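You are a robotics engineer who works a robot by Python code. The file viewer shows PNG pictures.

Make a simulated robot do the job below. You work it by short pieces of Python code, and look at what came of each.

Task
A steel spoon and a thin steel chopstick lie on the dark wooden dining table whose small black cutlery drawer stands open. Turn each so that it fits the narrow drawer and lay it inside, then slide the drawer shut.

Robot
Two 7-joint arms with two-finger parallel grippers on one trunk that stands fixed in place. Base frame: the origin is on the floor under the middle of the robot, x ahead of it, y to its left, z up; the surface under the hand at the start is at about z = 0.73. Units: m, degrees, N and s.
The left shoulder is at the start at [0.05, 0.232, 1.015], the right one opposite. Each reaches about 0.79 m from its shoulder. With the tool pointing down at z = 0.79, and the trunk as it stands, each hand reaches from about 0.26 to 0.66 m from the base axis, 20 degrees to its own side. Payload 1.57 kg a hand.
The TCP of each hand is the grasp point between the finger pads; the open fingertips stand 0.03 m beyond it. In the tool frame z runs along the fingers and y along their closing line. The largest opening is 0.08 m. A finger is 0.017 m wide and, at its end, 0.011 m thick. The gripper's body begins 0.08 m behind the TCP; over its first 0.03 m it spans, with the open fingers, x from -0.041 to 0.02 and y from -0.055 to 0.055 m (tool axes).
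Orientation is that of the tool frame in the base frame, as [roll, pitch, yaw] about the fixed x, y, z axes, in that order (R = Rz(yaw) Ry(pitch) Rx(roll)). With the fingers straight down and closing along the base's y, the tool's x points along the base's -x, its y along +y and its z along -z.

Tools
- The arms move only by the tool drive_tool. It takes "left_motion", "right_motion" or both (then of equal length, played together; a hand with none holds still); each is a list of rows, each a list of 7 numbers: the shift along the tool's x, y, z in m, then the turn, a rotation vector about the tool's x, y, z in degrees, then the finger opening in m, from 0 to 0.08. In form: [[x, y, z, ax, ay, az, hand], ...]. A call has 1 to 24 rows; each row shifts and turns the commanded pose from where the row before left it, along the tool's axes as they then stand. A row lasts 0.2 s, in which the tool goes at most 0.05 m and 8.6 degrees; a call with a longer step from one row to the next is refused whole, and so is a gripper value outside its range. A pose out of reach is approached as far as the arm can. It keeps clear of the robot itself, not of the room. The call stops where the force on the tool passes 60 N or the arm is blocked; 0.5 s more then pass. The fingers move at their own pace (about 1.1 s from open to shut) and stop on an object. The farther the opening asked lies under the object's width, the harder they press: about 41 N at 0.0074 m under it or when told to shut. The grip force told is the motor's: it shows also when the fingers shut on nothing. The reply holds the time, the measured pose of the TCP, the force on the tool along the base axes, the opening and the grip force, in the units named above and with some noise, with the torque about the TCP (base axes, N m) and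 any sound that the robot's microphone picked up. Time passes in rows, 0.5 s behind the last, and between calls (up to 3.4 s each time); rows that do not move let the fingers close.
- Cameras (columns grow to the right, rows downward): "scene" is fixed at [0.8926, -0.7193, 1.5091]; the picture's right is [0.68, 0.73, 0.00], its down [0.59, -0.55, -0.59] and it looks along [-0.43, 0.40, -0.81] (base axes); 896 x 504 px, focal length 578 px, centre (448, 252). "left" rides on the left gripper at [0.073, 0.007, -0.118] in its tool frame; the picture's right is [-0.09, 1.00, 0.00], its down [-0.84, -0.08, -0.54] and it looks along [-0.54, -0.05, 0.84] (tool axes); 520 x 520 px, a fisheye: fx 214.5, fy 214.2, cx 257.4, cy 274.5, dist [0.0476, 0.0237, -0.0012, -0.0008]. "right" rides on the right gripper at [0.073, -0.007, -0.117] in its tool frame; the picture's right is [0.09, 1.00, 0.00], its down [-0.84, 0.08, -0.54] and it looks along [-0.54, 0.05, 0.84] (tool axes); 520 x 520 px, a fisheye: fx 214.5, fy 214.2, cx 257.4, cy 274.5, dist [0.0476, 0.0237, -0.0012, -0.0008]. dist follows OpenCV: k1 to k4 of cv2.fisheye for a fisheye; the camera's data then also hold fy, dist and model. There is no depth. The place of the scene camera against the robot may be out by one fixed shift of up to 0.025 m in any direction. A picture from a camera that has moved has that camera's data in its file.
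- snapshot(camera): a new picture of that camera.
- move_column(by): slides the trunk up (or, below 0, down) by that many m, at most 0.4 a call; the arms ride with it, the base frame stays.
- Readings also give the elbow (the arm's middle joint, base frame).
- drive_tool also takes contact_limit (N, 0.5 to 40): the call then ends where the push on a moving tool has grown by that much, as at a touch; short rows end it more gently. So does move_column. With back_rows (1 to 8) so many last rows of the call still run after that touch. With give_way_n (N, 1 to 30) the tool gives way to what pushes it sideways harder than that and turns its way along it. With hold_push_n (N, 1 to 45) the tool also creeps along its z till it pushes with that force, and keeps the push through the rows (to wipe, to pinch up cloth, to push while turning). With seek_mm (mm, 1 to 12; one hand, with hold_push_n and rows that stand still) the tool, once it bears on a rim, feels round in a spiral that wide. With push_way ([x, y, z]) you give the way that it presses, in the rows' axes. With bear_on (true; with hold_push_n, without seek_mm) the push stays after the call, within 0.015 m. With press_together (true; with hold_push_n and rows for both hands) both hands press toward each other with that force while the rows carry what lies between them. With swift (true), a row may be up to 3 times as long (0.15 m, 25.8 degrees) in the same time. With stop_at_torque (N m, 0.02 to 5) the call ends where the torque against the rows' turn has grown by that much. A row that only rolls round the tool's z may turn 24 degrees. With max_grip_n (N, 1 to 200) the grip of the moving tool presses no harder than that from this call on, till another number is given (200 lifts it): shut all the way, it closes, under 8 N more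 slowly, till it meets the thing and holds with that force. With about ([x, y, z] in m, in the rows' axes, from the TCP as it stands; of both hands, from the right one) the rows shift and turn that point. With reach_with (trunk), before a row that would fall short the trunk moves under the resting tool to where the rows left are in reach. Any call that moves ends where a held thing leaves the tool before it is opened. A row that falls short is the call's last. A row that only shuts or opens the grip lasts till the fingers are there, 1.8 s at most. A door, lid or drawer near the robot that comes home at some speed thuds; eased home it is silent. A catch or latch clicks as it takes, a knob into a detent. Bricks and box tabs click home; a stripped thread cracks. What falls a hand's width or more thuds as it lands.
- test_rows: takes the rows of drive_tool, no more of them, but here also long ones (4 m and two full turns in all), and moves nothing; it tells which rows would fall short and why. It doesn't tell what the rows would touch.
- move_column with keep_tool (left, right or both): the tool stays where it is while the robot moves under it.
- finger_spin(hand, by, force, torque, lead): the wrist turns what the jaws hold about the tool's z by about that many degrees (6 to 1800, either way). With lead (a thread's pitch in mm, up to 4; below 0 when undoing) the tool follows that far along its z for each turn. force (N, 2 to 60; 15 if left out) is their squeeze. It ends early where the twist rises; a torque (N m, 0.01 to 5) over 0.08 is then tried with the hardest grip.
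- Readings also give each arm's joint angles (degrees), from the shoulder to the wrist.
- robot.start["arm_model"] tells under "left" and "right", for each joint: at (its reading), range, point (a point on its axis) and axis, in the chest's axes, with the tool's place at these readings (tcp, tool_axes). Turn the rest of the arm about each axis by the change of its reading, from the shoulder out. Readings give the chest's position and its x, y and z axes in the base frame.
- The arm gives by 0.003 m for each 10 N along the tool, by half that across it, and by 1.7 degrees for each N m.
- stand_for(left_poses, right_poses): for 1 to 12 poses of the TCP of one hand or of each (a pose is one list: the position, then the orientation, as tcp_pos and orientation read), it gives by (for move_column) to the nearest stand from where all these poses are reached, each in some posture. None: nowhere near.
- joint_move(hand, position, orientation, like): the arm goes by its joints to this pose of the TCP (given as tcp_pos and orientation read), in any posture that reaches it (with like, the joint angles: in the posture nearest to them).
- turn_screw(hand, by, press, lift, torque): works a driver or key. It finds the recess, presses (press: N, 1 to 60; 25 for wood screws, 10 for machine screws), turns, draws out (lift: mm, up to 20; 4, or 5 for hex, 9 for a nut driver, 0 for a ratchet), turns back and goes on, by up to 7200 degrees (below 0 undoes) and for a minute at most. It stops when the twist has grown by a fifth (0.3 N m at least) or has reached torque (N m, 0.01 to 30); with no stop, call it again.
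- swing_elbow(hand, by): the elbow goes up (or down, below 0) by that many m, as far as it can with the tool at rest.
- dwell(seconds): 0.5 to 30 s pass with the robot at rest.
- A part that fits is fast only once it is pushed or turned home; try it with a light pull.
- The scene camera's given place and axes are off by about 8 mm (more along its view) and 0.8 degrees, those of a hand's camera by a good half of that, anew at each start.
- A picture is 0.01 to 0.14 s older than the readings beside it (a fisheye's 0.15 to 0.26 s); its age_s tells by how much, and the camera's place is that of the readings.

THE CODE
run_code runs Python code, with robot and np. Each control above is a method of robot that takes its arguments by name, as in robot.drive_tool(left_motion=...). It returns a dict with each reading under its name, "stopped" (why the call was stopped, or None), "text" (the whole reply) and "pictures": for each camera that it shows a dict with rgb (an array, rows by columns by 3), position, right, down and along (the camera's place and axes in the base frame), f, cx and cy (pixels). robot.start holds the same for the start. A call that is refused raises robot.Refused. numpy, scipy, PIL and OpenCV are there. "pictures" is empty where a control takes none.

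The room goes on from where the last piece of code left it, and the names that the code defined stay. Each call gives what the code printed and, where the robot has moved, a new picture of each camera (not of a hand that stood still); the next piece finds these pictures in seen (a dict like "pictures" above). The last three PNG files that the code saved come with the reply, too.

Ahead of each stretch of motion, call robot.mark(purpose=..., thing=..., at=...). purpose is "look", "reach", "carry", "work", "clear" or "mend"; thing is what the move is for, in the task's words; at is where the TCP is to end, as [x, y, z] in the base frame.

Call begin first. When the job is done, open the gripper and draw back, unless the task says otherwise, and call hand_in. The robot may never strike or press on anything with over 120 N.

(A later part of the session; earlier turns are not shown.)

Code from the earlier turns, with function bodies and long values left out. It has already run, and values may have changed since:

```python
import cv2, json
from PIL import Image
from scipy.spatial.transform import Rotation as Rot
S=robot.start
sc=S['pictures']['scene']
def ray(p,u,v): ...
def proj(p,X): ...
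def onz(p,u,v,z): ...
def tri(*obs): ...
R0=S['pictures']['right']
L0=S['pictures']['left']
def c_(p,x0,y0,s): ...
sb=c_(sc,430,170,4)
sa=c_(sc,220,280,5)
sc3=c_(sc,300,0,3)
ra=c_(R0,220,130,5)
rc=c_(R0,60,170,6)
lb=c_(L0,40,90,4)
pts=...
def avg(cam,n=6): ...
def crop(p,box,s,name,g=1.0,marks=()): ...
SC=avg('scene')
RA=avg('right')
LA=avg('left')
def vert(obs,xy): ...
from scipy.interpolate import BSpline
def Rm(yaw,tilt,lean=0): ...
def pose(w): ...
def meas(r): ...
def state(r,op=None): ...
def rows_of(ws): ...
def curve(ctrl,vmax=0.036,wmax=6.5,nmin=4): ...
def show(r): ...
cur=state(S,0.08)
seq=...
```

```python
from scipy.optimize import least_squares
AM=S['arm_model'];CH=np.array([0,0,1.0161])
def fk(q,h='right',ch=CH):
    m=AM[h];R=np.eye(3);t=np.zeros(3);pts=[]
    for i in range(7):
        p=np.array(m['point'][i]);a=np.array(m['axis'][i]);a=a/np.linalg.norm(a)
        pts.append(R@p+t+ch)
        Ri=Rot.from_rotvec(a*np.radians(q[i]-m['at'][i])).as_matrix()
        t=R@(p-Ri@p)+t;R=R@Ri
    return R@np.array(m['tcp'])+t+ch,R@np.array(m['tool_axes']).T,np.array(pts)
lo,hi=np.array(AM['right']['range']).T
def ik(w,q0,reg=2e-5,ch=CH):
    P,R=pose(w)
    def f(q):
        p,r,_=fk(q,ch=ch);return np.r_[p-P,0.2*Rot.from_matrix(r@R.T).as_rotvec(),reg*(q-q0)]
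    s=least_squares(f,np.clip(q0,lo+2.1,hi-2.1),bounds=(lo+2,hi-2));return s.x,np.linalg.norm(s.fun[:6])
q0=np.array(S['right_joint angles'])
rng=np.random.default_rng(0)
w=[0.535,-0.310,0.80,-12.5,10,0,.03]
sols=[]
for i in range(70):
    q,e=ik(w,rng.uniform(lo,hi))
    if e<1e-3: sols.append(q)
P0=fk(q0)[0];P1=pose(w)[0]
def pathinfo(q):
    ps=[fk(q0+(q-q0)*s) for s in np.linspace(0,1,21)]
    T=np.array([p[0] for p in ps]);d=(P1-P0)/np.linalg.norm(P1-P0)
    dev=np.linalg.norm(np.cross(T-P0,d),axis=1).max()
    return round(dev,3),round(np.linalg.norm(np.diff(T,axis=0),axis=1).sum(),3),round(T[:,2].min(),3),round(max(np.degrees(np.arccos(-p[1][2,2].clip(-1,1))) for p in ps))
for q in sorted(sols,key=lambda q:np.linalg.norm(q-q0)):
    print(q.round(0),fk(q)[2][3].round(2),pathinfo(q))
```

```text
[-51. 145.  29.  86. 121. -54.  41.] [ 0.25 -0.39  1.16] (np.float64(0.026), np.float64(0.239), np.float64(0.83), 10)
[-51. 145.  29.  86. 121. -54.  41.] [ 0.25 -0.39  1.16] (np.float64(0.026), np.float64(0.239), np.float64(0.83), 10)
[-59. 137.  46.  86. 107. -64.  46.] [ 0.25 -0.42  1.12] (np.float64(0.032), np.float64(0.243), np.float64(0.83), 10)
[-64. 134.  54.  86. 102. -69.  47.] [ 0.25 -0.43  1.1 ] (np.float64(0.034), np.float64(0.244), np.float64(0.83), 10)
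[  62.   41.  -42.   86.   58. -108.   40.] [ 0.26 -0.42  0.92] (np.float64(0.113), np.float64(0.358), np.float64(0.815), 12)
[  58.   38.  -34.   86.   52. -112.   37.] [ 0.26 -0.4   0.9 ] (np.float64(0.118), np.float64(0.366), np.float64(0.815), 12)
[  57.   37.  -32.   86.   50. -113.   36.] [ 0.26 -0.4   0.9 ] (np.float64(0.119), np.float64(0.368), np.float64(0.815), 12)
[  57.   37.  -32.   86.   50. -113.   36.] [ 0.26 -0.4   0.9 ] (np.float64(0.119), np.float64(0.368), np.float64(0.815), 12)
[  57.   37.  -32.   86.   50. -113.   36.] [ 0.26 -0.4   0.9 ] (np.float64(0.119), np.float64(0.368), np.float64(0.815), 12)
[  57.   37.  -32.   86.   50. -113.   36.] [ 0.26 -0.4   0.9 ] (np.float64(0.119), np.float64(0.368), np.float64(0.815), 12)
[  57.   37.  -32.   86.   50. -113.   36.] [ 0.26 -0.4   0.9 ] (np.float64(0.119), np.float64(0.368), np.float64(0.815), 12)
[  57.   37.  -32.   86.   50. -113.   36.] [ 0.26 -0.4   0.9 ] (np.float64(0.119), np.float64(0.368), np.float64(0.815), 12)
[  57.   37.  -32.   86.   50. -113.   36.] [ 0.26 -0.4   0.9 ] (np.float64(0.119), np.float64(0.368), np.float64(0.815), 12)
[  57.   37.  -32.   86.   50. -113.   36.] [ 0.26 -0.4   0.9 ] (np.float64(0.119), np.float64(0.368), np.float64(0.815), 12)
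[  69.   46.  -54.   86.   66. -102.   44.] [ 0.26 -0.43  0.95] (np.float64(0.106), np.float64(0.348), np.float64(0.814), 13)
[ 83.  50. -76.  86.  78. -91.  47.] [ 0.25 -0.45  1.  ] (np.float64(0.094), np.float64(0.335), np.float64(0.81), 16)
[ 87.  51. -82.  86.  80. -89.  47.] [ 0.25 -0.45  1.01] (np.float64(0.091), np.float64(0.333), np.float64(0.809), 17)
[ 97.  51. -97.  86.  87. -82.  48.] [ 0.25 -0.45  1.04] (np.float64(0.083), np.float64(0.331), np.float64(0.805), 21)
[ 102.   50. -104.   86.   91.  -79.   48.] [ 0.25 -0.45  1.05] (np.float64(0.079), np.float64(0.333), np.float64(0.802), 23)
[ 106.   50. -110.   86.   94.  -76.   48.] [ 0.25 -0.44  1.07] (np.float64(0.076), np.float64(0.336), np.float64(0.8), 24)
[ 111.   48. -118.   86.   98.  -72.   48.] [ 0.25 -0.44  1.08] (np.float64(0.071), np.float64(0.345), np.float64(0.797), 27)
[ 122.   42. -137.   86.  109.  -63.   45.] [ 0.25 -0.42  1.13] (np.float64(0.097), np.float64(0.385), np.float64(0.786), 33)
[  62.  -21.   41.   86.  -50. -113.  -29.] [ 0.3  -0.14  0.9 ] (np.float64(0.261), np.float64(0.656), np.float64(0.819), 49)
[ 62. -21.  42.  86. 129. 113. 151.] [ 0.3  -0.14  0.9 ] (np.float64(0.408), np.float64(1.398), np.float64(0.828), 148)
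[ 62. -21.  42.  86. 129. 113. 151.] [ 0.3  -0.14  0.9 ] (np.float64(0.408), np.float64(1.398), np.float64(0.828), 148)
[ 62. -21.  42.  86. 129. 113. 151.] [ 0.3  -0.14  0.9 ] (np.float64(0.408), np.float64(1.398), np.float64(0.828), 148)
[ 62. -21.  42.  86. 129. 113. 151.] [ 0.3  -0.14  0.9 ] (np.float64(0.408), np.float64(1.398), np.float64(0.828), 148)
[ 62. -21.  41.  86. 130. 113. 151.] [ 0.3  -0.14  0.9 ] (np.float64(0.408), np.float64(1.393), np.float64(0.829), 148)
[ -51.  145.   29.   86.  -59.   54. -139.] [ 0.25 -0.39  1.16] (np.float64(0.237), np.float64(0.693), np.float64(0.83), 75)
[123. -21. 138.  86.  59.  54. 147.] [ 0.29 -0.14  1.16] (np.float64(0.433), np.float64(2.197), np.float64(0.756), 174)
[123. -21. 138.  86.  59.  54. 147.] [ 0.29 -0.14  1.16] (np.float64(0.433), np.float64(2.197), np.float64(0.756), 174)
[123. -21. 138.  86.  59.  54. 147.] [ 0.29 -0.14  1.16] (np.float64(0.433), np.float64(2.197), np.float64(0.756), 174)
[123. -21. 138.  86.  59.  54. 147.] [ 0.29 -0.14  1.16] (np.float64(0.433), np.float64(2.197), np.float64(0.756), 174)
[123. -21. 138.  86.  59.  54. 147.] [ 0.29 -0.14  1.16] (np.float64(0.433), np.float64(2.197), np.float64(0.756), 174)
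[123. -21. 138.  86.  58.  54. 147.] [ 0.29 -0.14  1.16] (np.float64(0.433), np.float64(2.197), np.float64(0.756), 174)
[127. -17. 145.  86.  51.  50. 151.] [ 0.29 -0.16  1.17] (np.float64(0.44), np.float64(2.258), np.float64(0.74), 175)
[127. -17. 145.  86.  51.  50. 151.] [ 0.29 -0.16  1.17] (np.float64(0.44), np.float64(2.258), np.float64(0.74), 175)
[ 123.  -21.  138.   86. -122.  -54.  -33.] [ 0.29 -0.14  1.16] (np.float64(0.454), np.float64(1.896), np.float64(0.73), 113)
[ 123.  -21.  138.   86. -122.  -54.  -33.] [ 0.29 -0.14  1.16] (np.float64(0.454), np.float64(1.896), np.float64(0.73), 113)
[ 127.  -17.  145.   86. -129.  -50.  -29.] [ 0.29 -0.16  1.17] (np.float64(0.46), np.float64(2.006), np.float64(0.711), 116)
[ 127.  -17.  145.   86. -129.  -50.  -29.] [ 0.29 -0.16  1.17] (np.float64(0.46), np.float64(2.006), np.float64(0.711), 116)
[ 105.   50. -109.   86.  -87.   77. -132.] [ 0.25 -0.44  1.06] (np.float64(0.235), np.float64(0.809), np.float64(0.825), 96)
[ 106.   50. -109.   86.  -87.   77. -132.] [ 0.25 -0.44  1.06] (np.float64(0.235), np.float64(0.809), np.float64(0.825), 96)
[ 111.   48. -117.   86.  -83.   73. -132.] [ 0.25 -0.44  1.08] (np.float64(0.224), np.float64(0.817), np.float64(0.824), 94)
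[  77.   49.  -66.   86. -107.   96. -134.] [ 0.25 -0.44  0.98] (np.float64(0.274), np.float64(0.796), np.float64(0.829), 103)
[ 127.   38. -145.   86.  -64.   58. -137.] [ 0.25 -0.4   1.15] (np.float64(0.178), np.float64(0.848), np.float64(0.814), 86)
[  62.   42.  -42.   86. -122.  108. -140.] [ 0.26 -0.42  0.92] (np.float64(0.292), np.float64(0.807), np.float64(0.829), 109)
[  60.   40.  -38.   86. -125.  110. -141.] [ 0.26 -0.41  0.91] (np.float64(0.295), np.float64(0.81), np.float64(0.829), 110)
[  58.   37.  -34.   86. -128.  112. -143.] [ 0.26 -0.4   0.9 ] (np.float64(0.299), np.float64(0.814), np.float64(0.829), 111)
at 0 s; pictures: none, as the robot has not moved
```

```python
qa,e=ik([0.535,-0.310,0.80,-12.5,10,0,.03],np.array([83,50,-76,86,78,-91,47.]))
for s in np.linspace(0,1,9):
    p,R,pt=fk(q0+(qa-q0)*s);print(p,R[:,2],pt[3])
q=qa
for w in seq[2:]:
    q,e=ik(w,q);print(w,q.round(0),round(e,4),fk(q)[2][3].round(2))
```

```text
[ 0.3249 -0.3437  0.9317] [ 0.0011  0.     -1.    ] [ 0.0813 -0.4931  1.1502]
[ 0.3376 -0.3843  0.9225] [ 0.0725  0.0722 -0.9947] [ 0.0602 -0.5112  1.1114]
[ 0.3507 -0.4105  0.9012] [ 0.1197  0.1412 -0.9827] [ 0.0549 -0.5225  1.0685]
[ 0.3692 -0.4192  0.873 ] [ 0.1419  0.2004 -0.9694] [ 0.0657 -0.5266  1.0273]
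[ 0.3945 -0.4109  0.8449] [ 0.1422  0.2394 -0.9604] [ 0.091  -0.5235  0.9933]
[ 0.4254 -0.3895  0.823 ] [ 0.129   0.2449 -0.9609] [ 0.1272 -0.5133  0.9711]
[ 0.4595 -0.3608  0.8115] [ 0.117   0.2044 -0.9719] [ 0.1698 -0.4967  0.9639]
[ 0.4946 -0.3319  0.813 ] [ 0.1249  0.11   -0.986 ] [ 0.2131 -0.4742  0.9727]
[ 0.5299 -0.3089  0.8295] [ 0.1695 -0.0376 -0.9848] [ 0.2518 -0.4466  0.9969]
[0.54, -0.311, 0.733, -12.5, 10, 0, 0.03] [ 77.  50. -79.  84.  74. -83.  47.] 0.0 [ 0.25 -0.44  0.97]
[0.54, -0.311, 0.79, -12.5, 10, 0, 0.03] [ 82.  50. -77.  85.  77. -90.  46.] 0.0 [ 0.25 -0.44  0.99]
[0.46, -0.607, 0.79, -46, 10, 0, 0.03] [ 81.  73. -75.  63.  79. -87.  36.] 0.0 [ 0.15 -0.51  1.01]
[0.46, -0.607, 0.645, -46, 10, 0, 0.03] [ 64.  68. -79.  56.  83. -65.  35.] 0.0 [ 0.17 -0.5   0.96]
[0.46, -0.607, 0.79, -46, 10, 0, 0.03] [ 80.  73. -74.  63.  78. -87.  36.] 0.0 [ 0.15 -0.51  1.  ]
[0.636, -0.046, 0.79, -15, 15, 0, 0.03] [ 88.  -4. -81.  36.  69. -85.  54.] 0.0 [ 0.34 -0.19  1.01]
[0.636, -0.046, 0.733, -15, 15, 0, 0.03] [ 82.  -4. -83.  34.  67. -79.  54.] 0.0 [ 0.34 -0.19  0.98]
[0.636, -0.046, 0.79, -15, 15, 0, 0.03] [ 88.  -4. -81.  36.  69. -85.  54.] 0.0 [ 0.34 -0.19  1.01]
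[0.445, -0.617, 0.79, -46, 15, 0, 0.03] [ 83.  80. -81.  73.  79. -81.  40.] 0.0 [ 0.12 -0.52  1.01]
[0.445, -0.617, 0.645, -46, 15, 0, 0.03] [ 67.  74. -87.  66.  82. -58.  42.] 0.0 [ 0.14 -0.51  0.98]
[0.445, -0.617, 0.73, -46, 15, 0, 0.03] [ 75.  79. -83.  72.  80. -71.  41.] 0.0 [ 0.12 -0.52  1.  ]
[0.385, -0.71, 0.73, -46, 15, 0, 0.03] [ 73.  84. -83.  58.  88. -67.  21.] 0.0 [ 0.1  -0.52  1.  ]
[0.385, -0.71, 0.65, -46, 15, 0, 0.03] [ 63.  79. -86.  51.  96. -54.  19.] 0.0 [ 0.12 -0.52  0.98]
[0.51, -0.59, 0.65, -46, 15, 0, 0.03] [ 72.  61. -89.  52.  82. -61.  40.] 0.0 [ 0.2  -0.48  0.97]
at 0 s; pictures: none, as the robot has not moved
```

```python
w=[0.538,-0.310,0.80,-12.5,10,0,.08];P,R=pose(w)
robot.mark(purpose='reach',thing='steel spoon',at=P.tolist())
r=robot.joint_move(hand='right',position=P.tolist(),orientation=Rot.from_matrix(R).as_euler('xyz',degrees=True).tolist(),like=qa.tolist())
show(r)
R1=avg('right');SC1=avg('scene',3);r1=r
crop(R1,(170,170,350,400),5,'a.png',0.8)
crop(R1,(0,60,200,330),4,'b.png',0.6)
```

```text
stopped None state [  0.5388  -0.3085   0.7998 -12.3653  10.0001   0.197    0.0798] F [0.2, -0.2, 0.7] M [-0.01, -0.02, 0.0] grip 0.1 q [81.6, 49.5, -73.1, 85.2, 76.5, -92.9, 45.9] elbow [0.2537, -0.444, 0.9911] chest [-0.0011, -0.0006, 1.0134]
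at 3 s; pictures: scene, right, a.png, b.png
```

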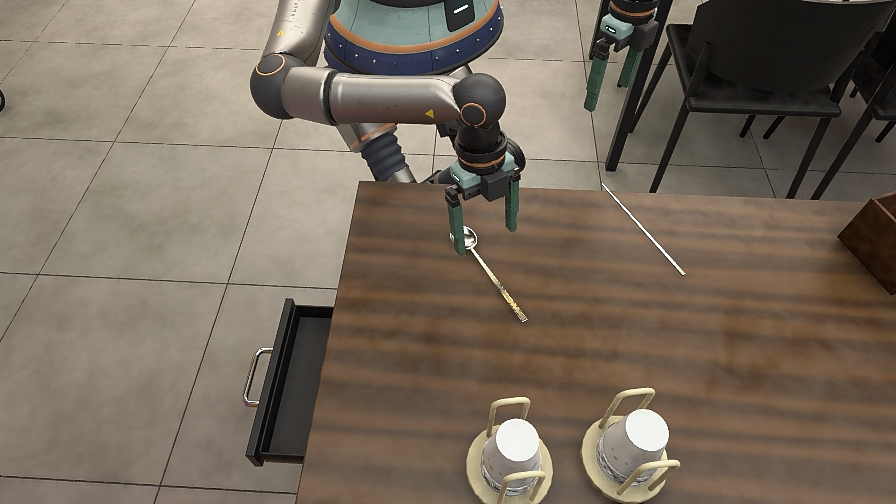

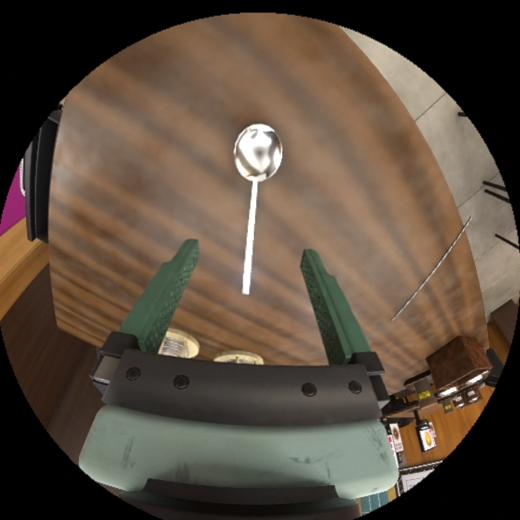

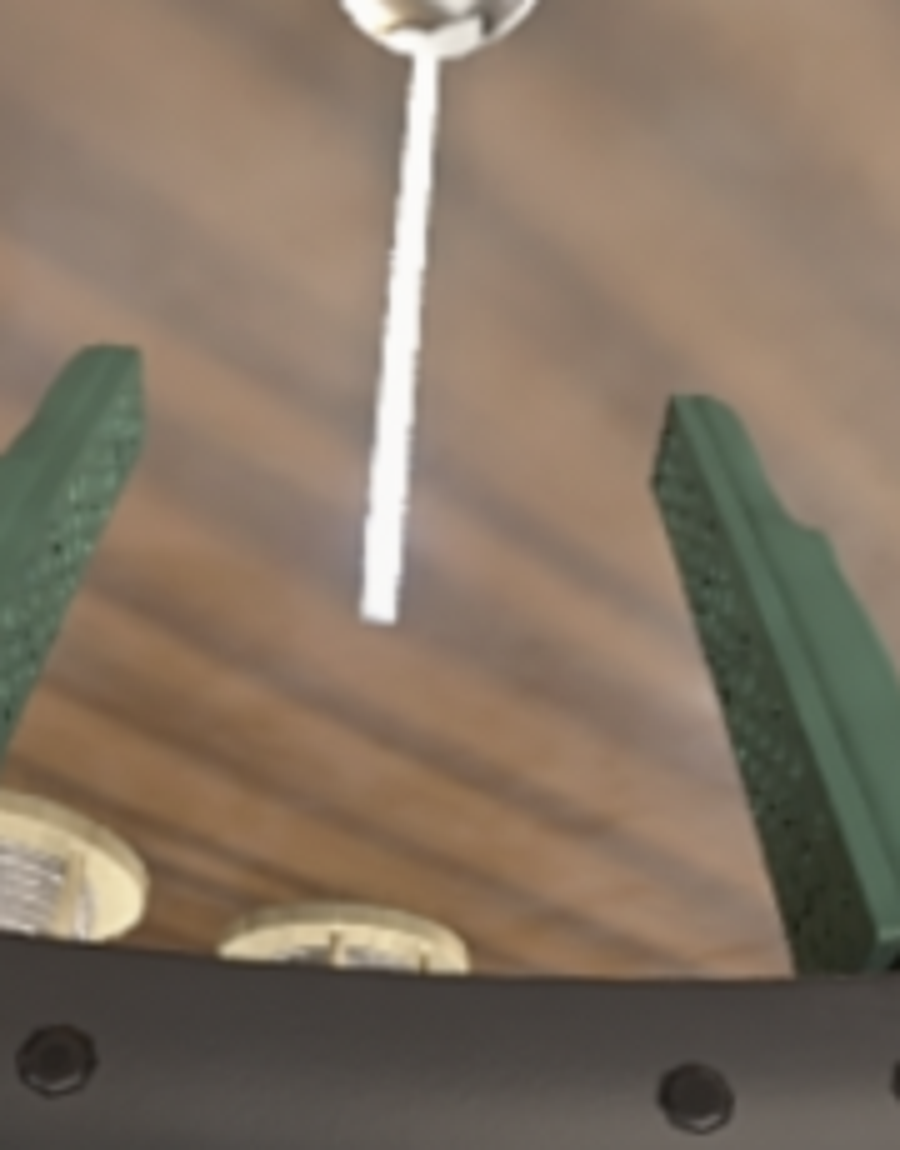

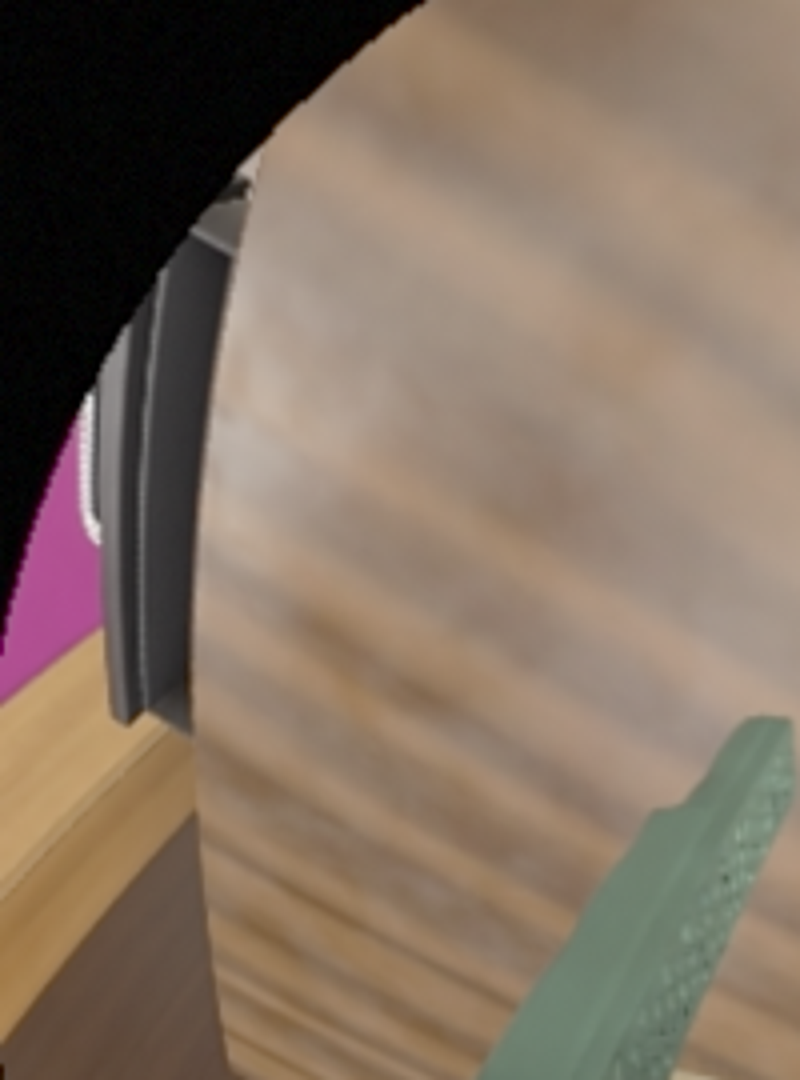

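```python
crop(R1,(215,110,305,200),8,'a.png',1)
crop(R1,(380,200,500,330),8,'b.png',0.8)
crop(SC1,(435,190,535,270),10,'c.png',0.7)
```

```text
at 3 s; pictures: a.png, b.png, c.png
```

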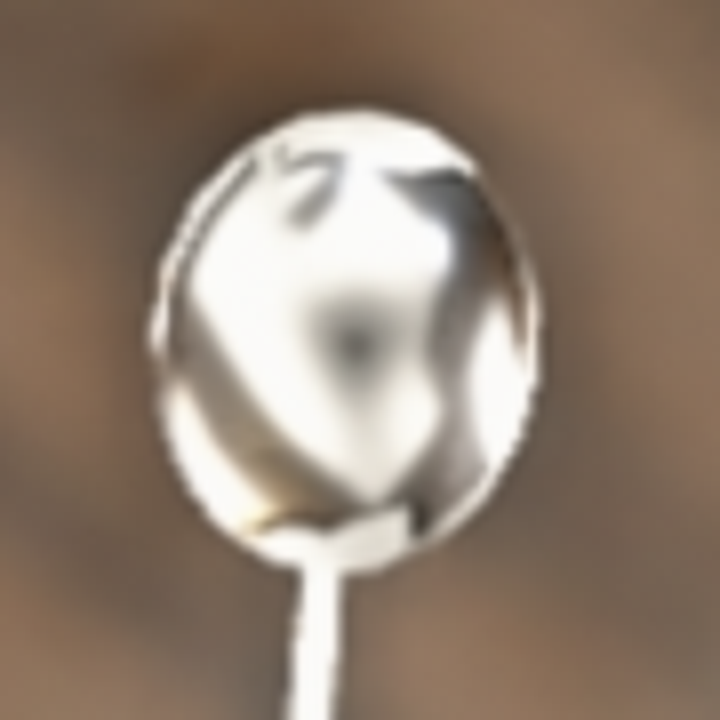

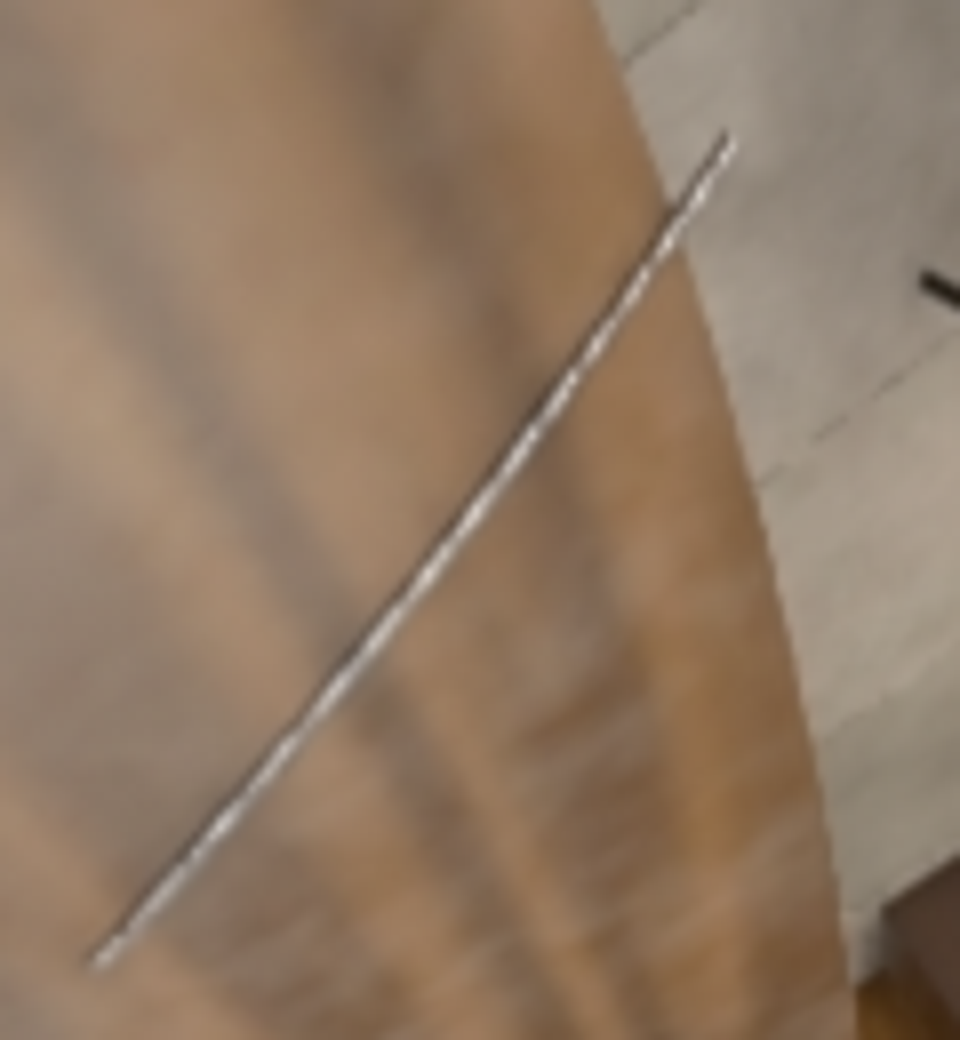

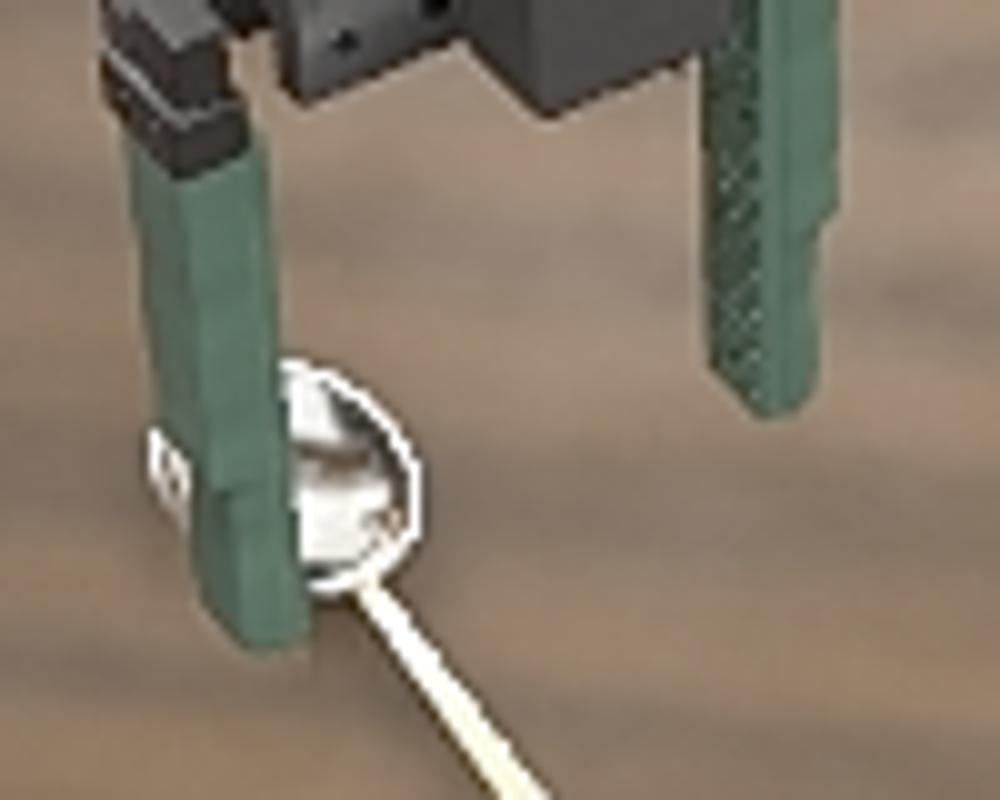

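```python
for p,n in((sc,'scene'),(SC,'scene'),(SC1,'scene'),(R0,'right'),(RA,'right'),(R1,'right'),(L0,'left'),(LA,'left')): p['name']=n
def corr(p,c):
    A=np.array([p['right'],p['down'],p['along']]).T;A2=A@Rot.from_rotvec(c[3:]).as_matrix()
    q=dict(p);q['position']=np.array(p['position'])+A@c[:3];q['right'],q['down'],q['along']=A2.T;return q
sA=c_(SC,230,285,6);rB=c_(RA,70,185,8);r1d=c_(R1,0,60,4);r1a=c_(R1,170,170,5);r1b=c_(R1,215,110,8);r1c=c_(R1,380,200,8)
s1=c_(SC1,435,190,10);s0r=c_(SC,325,60,8);s0l=c_(SC,570,30,8);la=c_(LA,150,210,5)
free={'spoon_end':[sb(379,603),ra(124,1085),lb(281,829),r1a(378,622)],
'spoon_neck':[sb(167,315),ra(232,848),lb(203,560),r1b(322,572)],
'chop_tip':[sb(689,53),ra(812,951),lb(833,567),r1c(732,135)],
'chop_end':[sb(1018,418),lb(776,966),r1c(92,966)],
'corner':[sc3(178,543),ra(187,98)]}
def tp(r,h,v): return np.array(r[h+'_tcp_pos'])+Rot.from_euler('xyz',r[h+'_orientation'],degrees=True).apply(v)
k=0.0075
known=[(tp(r1,'right',[k,-.04,.03]),r1a(141,350)),(tp(r1,'right',[-k,-.04,.03]),r1a(145,433)),(tp(r1,'right',[k,.04,.03]),r1a(671,396)),(tp(r1,'right',[-k,.04,.03]),r1a(651,483)),
(tp(S,'left',[k,-.04,.03]),la(264,186)),(tp(S,'left',[-k,-.04,.03]),la(284,272)),(tp(S,'left',[k,.04,.03]),la(790,138)),(tp(S,'left',[-k,.04,.03]),la(788,228)),
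(tp(r1,'right',[k,.04,.03]),s1(711,365)),(tp(r1,'right',[-k,.04,.03]),s1(760,417)),(tp(S,'right',[k,.04,.03]),s0r(556,432)),(tp(S,'right',[-k,.04,.03]),s0r(606,476)),(tp(S,'left',[k,.04,.03]),s0l(395,428)),(tp(S,'left',[-k,.04,.03]),s0l(447,463))]
D0=dict(ox=.443,oy=-.656,phi=-0.803,a=.118,zt=.677,zf=.645,b=.128,d1=.005,d2=.015,zp=.688,zb=.64,de=.075,ztab=.73,h=.043,d3=.045,zh=.665)
def dp(D,s,d,z):
    c,n=np.cos(D['phi']),np.sin(D['phi']);return np.array([D['ox']+s*c-d*n,D['oy']+s*n+d*c,z])
def dinv(D,X):
    c,n=np.cos(D['phi']),np.sin(D['phi']);x,y=X[0]-D['ox'],X[1]-D['oy'];return np.array([x*c+y*n,-x*n+y*c,X[2]])
dob=[('-b,-d2,zp',[sA(334,79),rB(477,131)]),('-b,-d1,zp',[sA(374,81),rB(512,155)]),('b,-d2,zp',[sA(93,1019),rB(99,717),r1d(113,717)]),('b,-d1,zp',[sA(143,1022),rB(124,734),r1d(129,724)]),
('b,-d2,zb',[sA(149,1086)]),('b,-d1,zb',[sA(195,1088)]),('-b,-d2,zb',[rB(577,78)]),('-b,-d1,zb',[rB(602,103)]),
('-a,0,zt',[sA(398,129),rB(523,190)]),('a,0,zt',[sA(186,999),rB(168,706),r1d(148,706)]),('-a,0,zf',[sA(421,190)]),('a,0,zf',[rB(222,664)]),
('-h,-d3,zh',[sA(174,401),rB(272,255)]),('h,-d3,zh',[sA(96,703),rB(166,440)])]
edges=[('de,ztab',o) for o in[sA(650,0),sA(426,1135),rB(280,955),rB(600,565),r1d(212,400),r1d(193,700),r1d(230,1070),sc3(178,543)]]
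cams=['scene','right','left']
extra=lambda D,X:[(X['chop_tip'][2]-D['ztab']-.002)/.001,(X['chop_end'][2]-D['ztab']-.002)/.001,(X['corner'][2]-D['ztab'])/.001]
def solve():
    fk_=list(free);dk=list(D0)
    def un(x): return {c:x[6*i:6*i+6] for i,c in enumerate(cams)},dict(zip(dk,x[18:18+len(dk)])),dict(zip(fk_,x[18+len(dk):].reshape(-1,3)))
    def f(x):
        C,D,X=un(x);res=[];cache={}
        def cc(p):
            if id(p) not in cache: cache[id(p)]=corr(p,C[p['name']])
            return cache[id(p)]
        def ob(Y,o,s=0.6): res.extend((proj(cc(o[0]),Y)-o[1:])/s)
        for n in fk_:
            for o in free[n]: ob(X[n],o)
        for Y,o in known: ob(Y,o,0.8)
        for e,os_ in dob:
            for o in os_: ob(dp(D,*eval(e,{},D)),o)
        for e,o in edges:
            d,z=eval(e,{},D);O,v=ray(cc(o[0]),*o[1:]);A=dp(D,0,d,z);n=np.cross(A-O,dp(D,1,d,z)-A);res.append(v@n/np.linalg.norm(n)*o[0]['f']/0.7)
        for c in cams:
            sp,sr=(.010,.008) if c=='scene' else (.003,.005)
            res.extend(C[c][:3]/sp);res.extend(C[c][3:]/sr)
        res.extend(extra(D,X))
        return np.array(res)
    x0=np.r_[np.zeros(18),list(D0.values()),np.concatenate([tri(*free[n])[0] for n in fk_])]
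    s=least_squares(f,x0,x_scale=0.01,loss='soft_l1',f_scale=1.5)
    sd=np.sqrt(np.diag(np.linalg.inv(s.jac.T@s.jac)))
    C,D,X=un(s.x);_,Ds,Xs=un(sd)
    print('rms',np.sqrt(np.mean(s.fun**2)),abs(s.fun).max(),abs(s.fun).argmax())
    for c in C: print(c,C[c][:3],np.degrees(C[c][3:]))
    print({k:(round(float(D[k]),4),round(float(Ds[k]),4)) for k in D},np.degrees(D['phi']))
    for n in X: print(n,X[n],Xs[n])
    return C,D,X
C,D,X=solve()
def cal(p): return corr(p,C[p['name']])
v=X['chop_end']-X['chop_tip'];print('chop',np.linalg.norm(v),np.degrees(np.arctan2(v[1],v[0])))
v=X['spoon_end']-X['spoon_neck'];print('spoon',np.linalg.norm(v),np.degrees(np.arctan2(v[1],v[0])))
for o in(r1b(365,110),r1b(152,335),r1b(540,350),r1a(361,620),r1a(396,622),r1a(413,70),r1a(437,72)): print(onz(cal(R1),*o[1:],D['ztab']+.007))
```

```text
rms 0.7178536721625811 2.7758212777331965 126
scene [0.0045 0.0057 0.0051] [ 0.3051 -0.1802 -0.7629]
right [ 0.0083 -0.0002 -0.0007] [ 0.0425 -0.1275 -0.1788]
left [ 0.0021  0.001  -0.0003] [ 0.0591 -0.1354  0.3256]
{'ox': (0.4474, 0.001), 'oy': (-0.6535, 0.0013), 'phi': (-0.7884, 0.0028), 'a': (0.1191, 0.0006), 'zt': (0.6722, 0.0017), 'zf': (0.6395, 0.0023), 'b': (0.1284, 0.0005), 'd1': (0.0059, 0.0007), 'd2': (0.0167, 0.0007), 'zp': (0.6822, 0.0015), 'zb': (0.6317, 0.0023), 'de': (0.0773, 0.0009), 'ztab': (0.7284, 0.0011), 'h': (0.0414, 0.0008), 'd3': (0.0468, 0.0009), 'zh': (0.6574, 0.0021)} -45.17384865366518
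spoon_end [ 0.6554 -0.3357  0.7342] [0.001  0.0008 0.0013]
spoon_neck [ 0.5042 -0.3025  0.7354] [0.0007 0.0006 0.0013]
chop_tip [ 0.5524 -0.0248  0.7309] [0.001  0.0011 0.0012]
chop_end [ 0.768  -0.0822  0.7306] [0.0013 0.0012 0.0012]
corner [ 0.2505 -0.3445  0.7279] [0.001  0.001  0.0014]
chop 0.22313073229417565 -14.923564957706361
spoon 0.15476146439736907 -12.364931827101154
[ 0.4528 -0.2913  0.7354]
[ 0.4739 -0.3172  0.7354]
[ 0.4806 -0.2754  0.7354]
[ 0.6541 -0.3399  0.7354]
[ 0.6559 -0.3305  0.7354]
[ 0.5061 -0.3051  0.7354]
[ 0.507  -0.3008  0.7354]
at 3 s; pictures: none, as the robot has not moved
```

```python
TC={}
for h in('right','left'):
    p=S['pictures'][h];Rt=Rot.from_euler('xyz',S[h+'_orientation'],degrees=True).as_matrix()
    TC[h]=(Rt.T@(p['position']-np.array(S[h+'_tcp_pos'])),Rt.T@np.array([p['right'],p['down'],p['along']]).T);print(TC[h][0])
def toolpose(p):
    t,A=TC[p['name']];Rt=Rot.from_matrix(np.array([p['right'],p['down'],p['along']]).T@A.T).as_matrix();return p['position']-Rt@t,Rt
def tpp(p,v): P,R=toolpose(p);return P+R@np.array(v)
def pstate(p,op):
    P,R=toolpose(p); e=Rot.from_matrix(R@np.diag([-1.,1,-1])).as_euler('ZXY',degrees=True)
    return np.array([*(P+0.03*R[:,2]),e[0],-e[2],e[1],op])
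print(pstate(R1,0),pstate(RA,0),pstate(LA,0))
for i in range(5):
    s=robot.snapshot(camera='right');print(s.get('right_tcp_pos'),s['pictures']['right']['position'])
vs=[[k,-.04,.03],[-k,-.04,.03],[k,.04,.03],[-k,.04,.03]]
known=[(Y,o) for Y,(_,o) in zip([tpp(R1,v) for v in vs]+[tpp(LA,v) for v in vs]+[tpp(p,v) for p in(R1,RA,LA) for v in vs[2:]],known)]
for n in free: free[n]=[({id(R0):RA,id(L0):LA}.get(id(o[0]),o[0]),o[1],o[2]) for o in free[n]]
C,D,X=solve()
v=X['chop_end']-X['chop_tip'];print('chop',np.linalg.norm(v),np.degrees(np.arctan2(v[1],v[0])))
v=X['spoon_end']-X['spoon_neck'];print('spoon',np.linalg.norm(v),np.degrees(np.arctan2(v[1],v[0])))
```

```text
[ 0.0725 -0.0079 -0.1166]
[ 0.0734  0.0063 -0.1159]
[  0.5371  -0.3106   0.7996 -12.4212  10.0182   0.0088   0.    ] [ 0.3247 -0.3438  0.9009 -0.      0.1     0.      0.    ] [ 0.5057 -0.0084  0.8924  0.      0.      0.      0.    ]
None [ 0.4408 -0.2975  0.9314]
None [ 0.4408 -0.2975  0.9314]
None [ 0.4408 -0.2975  0.9314]
None [ 0.4408 -0.2975  0.9314]
None [ 0.4408 -0.2975  0.9314]
rms 0.6728467048965098 2.5238130005881487 106
scene [0.0019 0.0073 0.0041] [ 0.3744 -0.1211 -0.6718]
right [ 0.0061 -0.0012 -0.0012] [ 0.0604 -0.0902 -0.1239]
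left [ 0.0026  0.0013 -0.0005] [ 0.1672 -0.3214  0.3889]
{'ox': (0.446, 0.001), 'oy': (-0.6553, 0.0012), 'phi': (-0.7896, 0.0028), 'a': (0.1191, 0.0006), 'zt': (0.6717, 0.0017), 'zf': (0.6393, 0.0023), 'b': (0.1285, 0.0005), 'd1': (0.0059, 0.0007), 'd2': (0.0168, 0.0007), 'zp': (0.6818, 0.0015), 'zb': (0.6316, 0.0022), 'de': (0.0772, 0.0009), 'ztab': (0.7278, 0.0011), 'h': (0.0414, 0.0008), 'd3': (0.0468, 0.0009), 'zh': (0.6573, 0.002)} -45.2394186722321
spoon_end [ 0.6547 -0.3376  0.7335] [0.001  0.0008 0.0012]
spoon_neck [ 0.5031 -0.3043  0.7349] [0.0007 0.0006 0.0013]
chop_tip [ 0.5519 -0.0255  0.7301] [0.0009 0.001  0.0012]
chop_end [ 0.7678 -0.0835  0.7299] [0.0013 0.0012 0.0012]
corner [ 0.2495 -0.3461  0.7275] [0.001  0.0009 0.0014]
chop 0.22359099403932112 -15.045211087313312
spoon 0.15515814682390716 -12.37584770576449
at 3 s; pictures: none, as the robot has not moved
```

```python
cur=pstate(R1,0.08)
u=(X['spoon_end']-X['spoon_neck']);u/=np.linalg.norm(u);G=X['spoon_neck']+0.037*u
wg=np.array([G[0],G[1],0.7303,-12.4,10,0,0.022])
robot.mark(purpose='reach',thing='steel spoon',at=pose(wg)[0].tolist())
w1=wg.copy();w1[2]=0.739
ws=curve([cur,w1],vmax=0.018);ws[1:,6]=np.maximum(0.022,0.08-0.014*np.arange(1,len(ws)))
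r=robot.drive_tool(right_motion=rows_of(ws));show(r)
r=robot.drive_tool(right_motion=rows_of(np.linspace(w1,wg,5)),contact_limit=4);show(r)
R2=avg('right',3);R2['name']='right';print(pstate(R2,0))
crop(R2,(180,150,320,340),6,'a.png',0.8)
```

```text
stopped None state [  0.5402  -0.3119   0.7391 -12.3656   9.9001   0.197    0.0226] F [-0.1, -0.7, -1.0] M [-0.03, 0.03, 0.0] grip 0.1 q [74.8, 49.4, -74.5, 84.1, 72.9, -85.7, 45.6] elbow [0.2529, -0.443, 0.9635] chest [-0.0011, -0.0006, 1.0134]
stopped None state [  0.5403  -0.3104   0.7318 -12.3656   9.9001   0.197    0.0226] F [-0.4, 0.1, 1.0] M [0.0, 0.02, -0.03] grip 0.0 q [74.0, 49.3, -74.6, 83.9, 72.4, -84.8, 45.6] elbow [0.2516, -0.4441, 0.9601] chest [-0.0012, -0.0006, 1.0134]
[  0.5394  -0.3121   0.7328 -12.4524   9.97     0.0015   0.    ]
at 6 s; pictures: scene, right, a.png
```

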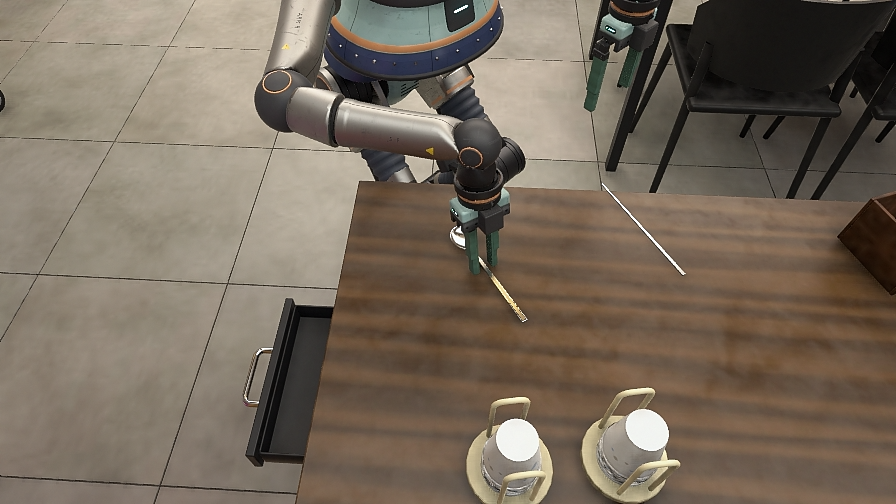

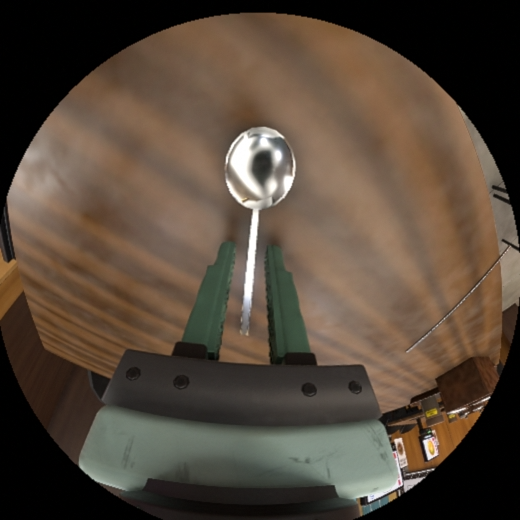

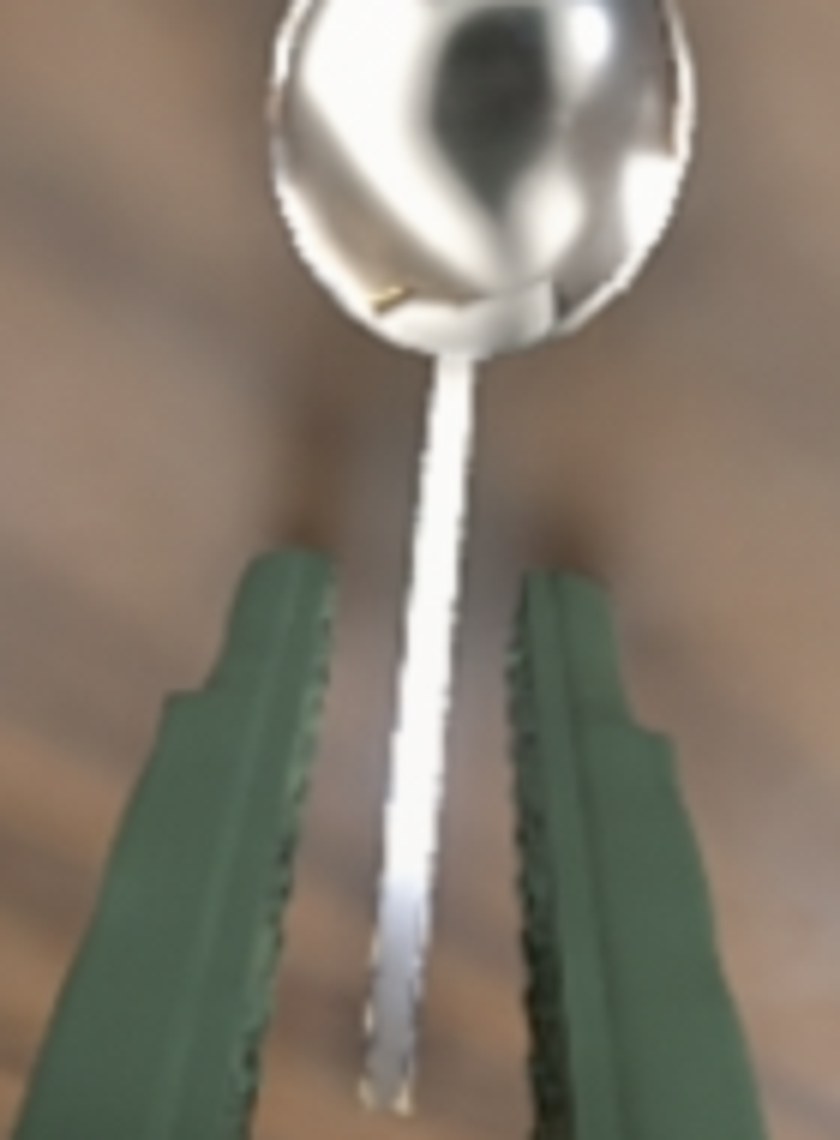

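```python
for q in([81.6, 49.5, -73.1, 85.2, 76.5, -92.9, 45.9],[74.8, 49.4, -74.5, 84.1, 72.9, -85.7, 45.6],[74.0, 49.3, -74.6, 83.9, 72.4, -84.8, 45.6]):
    p,R,_=fk(q,ch=np.array([-0.0011, -0.0006, 1.0134]));print(p+.03*R[:,2])
r2a=c_(cal(R2),180,150,6)
cl=lambda o:(cal(o[0]),o[1],o[2])
print(tri(r2a(456,358),cl(r1b(322,572))),tri(r2a(456,358),cl(sb(167,315))),tri(r2a(386,1110),cl(r1a(378,622))))
print(tri(r2a(270,100),cl(r1b(152,335))),tri(r2a(694,115),cl(r1b(540,350))))
print(r['text'])
```

```text
[ 0.5374 -0.3101  0.7997]
[ 0.539  -0.3127  0.7382]
[ 0.5395 -0.3126  0.7313]
(array([ 0.5023, -0.3036,  0.7361]), [0.0005, 0.0005]) (array([ 0.5027, -0.3038,  0.7344]), [0.0007, 0.0007]) (array([ 0.6574, -0.3376,  0.732 ]), [0.0004, 0.0004])
(array([ 0.4754, -0.3213,  0.718 ]), [0.0002, 0.0002]) (array([ 0.4793, -0.2765,  0.7326]), [0.0007, 0.0007])
clock: 6.0
left_tcp_pos: [0.5056, -0.0083, 0.9225]
left_orientation: [-180.0, 0.0, 180.0]
left_wrist_force: [0.5, 0.2, 0.0]
left_moment: [0.02, -0.01, 0.02]
left_grip_width: 0.08
left_grip_force: 0.0
left_joint angles: [104.6, 1.1, -90.0, 57.4, -77.8, 98.0, -122.8]
left_elbow: [0.3364, 0.217, 1.0881]
right_tcp_pos: [0.5352, -0.3094, 0.7614]
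right_orientation: [179.8, 9.9, 167.6]
right_wrist_force: [-0.4, 0.1, 1.0]
right_moment: [0.0, 0.02, -0.03]
right_grip_width: 0.0226
right_grip_force: 0.0
right_joint angles: [74.0, 49.3, -74.6, 83.9, 72.4, -84.8, 45.6]
right_elbow: [0.2516, -0.4441, 0.9601]
right joints allow a turn about the tool's z of: [130.0, -220.0]
trunk travel left (down, up): [-0.184, 0.259]
chest position: [-0.0012, -0.0006, 1.0134]
chest axes: [[1.0, 0.0, 0.0001], [0.0, 1.0, 0.0], [-0.0001, 0.0, 1.0]]
at 6 s; pictures: none, as the robot has not moved
```

```python
wg[2]=0.7313
w2=wg.copy();w2[2]-=0.0013;w3=w2.copy();w3[6]=0
robot.mark(purpose='reach',thing='steel spoon',at=pose(w3)[0].tolist())
r=robot.drive_tool(right_motion=rows_of([wg,w2,w3]),max_grip_n=20);show(r)
def fkstate(r,op=0):
    p,R,_=fk(r['right_joint angles'],ch=np.array(r['chest position']));e=Rot.from_matrix(R@np.diag([-1.,1,-1])).as_euler('ZXY',degrees=True)
    return np.array([*(p+0.03*R[:,2]),e[0],-e[2],e[1],op])
R3=avg('right',3);R3['name']='right';print(pstate(R3,0),fkstate(r))
crop(R3,(180,110,320,345),5,'a.png',0.8)
```

```text
stopped None state [  0.5403  -0.3108   0.7316 -12.4821  10.3      0.0984   0.0082] F [0.1, -0.2, 4.9] M [-0.01, 0.02, -0.01] grip 25.8 q [73.9, 49.3, -74.7, 84.4, 72.0, -84.7, 46.1] elbow [0.2516, -0.4441, 0.9601] chest [-0.0014, -0.0004, 1.0134]
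[  0.5394  -0.3106   0.7324 -12.4247  10.3141  -0.1502   0.    ] [  0.5388  -0.3111   0.7306 -12.3533  10.254    0.0676   0.    ]
at 7 s; pictures: scene, right, a.png
```

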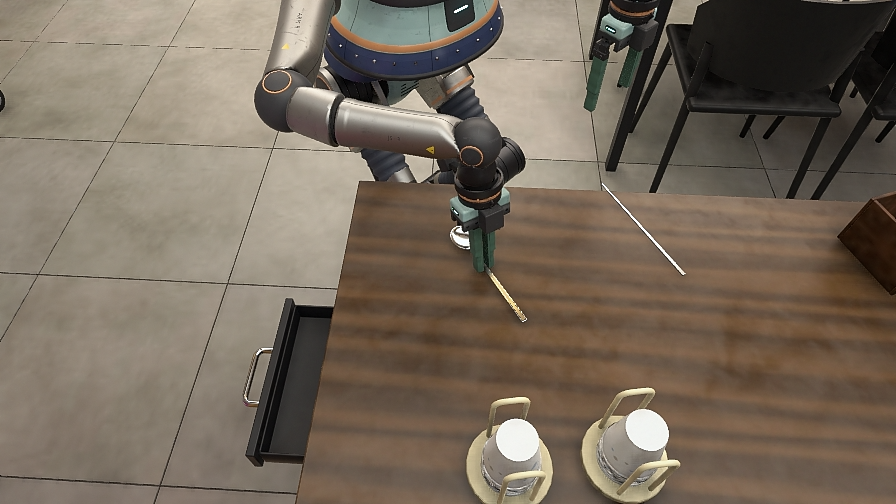

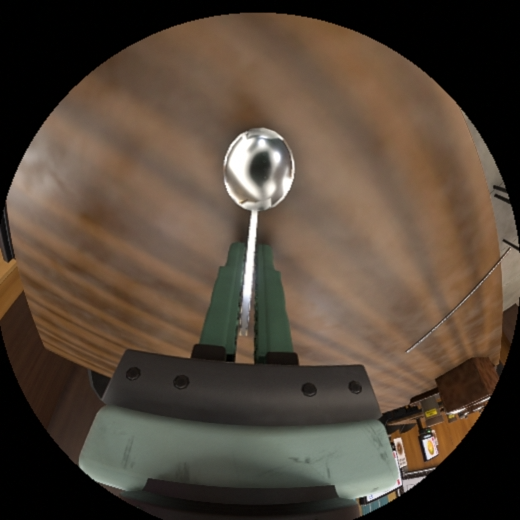

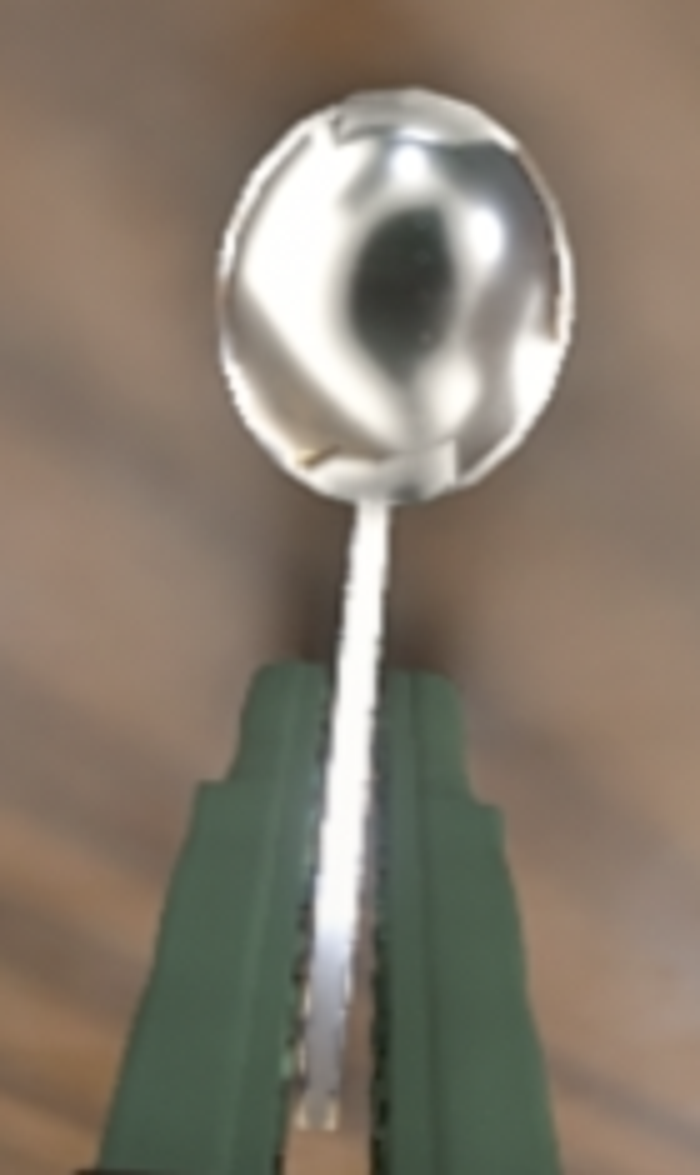

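```python
cur=np.array([0.5395,-0.3115,0.7302,-12.4,10,0,0])
yawD=np.degrees(D['phi'])
wa=np.array([*dp(D,-0.014,0.038,0.76),yawD,10,8,0])
robot.mark(purpose='carry',thing='steel spoon',at=pose([*dp(D,-0.014,0.057,0.644),yawD,10,8,0])[0].tolist())
c1=cur.copy();c1[2]=0.80;c2=wa.copy();c2[2]=0.81
ws=curve([cur,c1,c2,wa],vmax=0.032);print(len(ws))
r=robot.drive_tool(right_motion=rows_of(ws));show(r)
R4=avg('right');R4['name']='right';SC4=avg('scene',3);SC4['name']='scene';print(wa,pstate(R4,0),fkstate(r));r4=r
crop(R4,(130,70,370,350),4,'a.png',0.6)
crop(SC4,(220,240,400,480),4,'b.png',0.6)
```

```text
16
stopped None state [  0.4649  -0.6188   0.7603 -45.4158   9.9953   7.8801   0.0081] F [0.3, 0.5, 0.1] M [0.0, -0.01, 0.03] grip 26.4 q [69.5, 74.1, -65.0, 58.5, 84.6, -79.0, 29.1] elbow [0.1446, -0.5114, 0.9922] chest [0.0005, 0.0013, 1.0157]
[  0.4631  -0.6186   0.76   -45.2394  10.       8.       0.    ] [  0.4634  -0.6192   0.7596 -45.6082  10.0732   7.7453   0.    ] [  0.4645  -0.6181   0.7603 -45.494   10.0302   7.8504   0.    ]
at 11 s; pictures: scene, right, a.png, b.png
```

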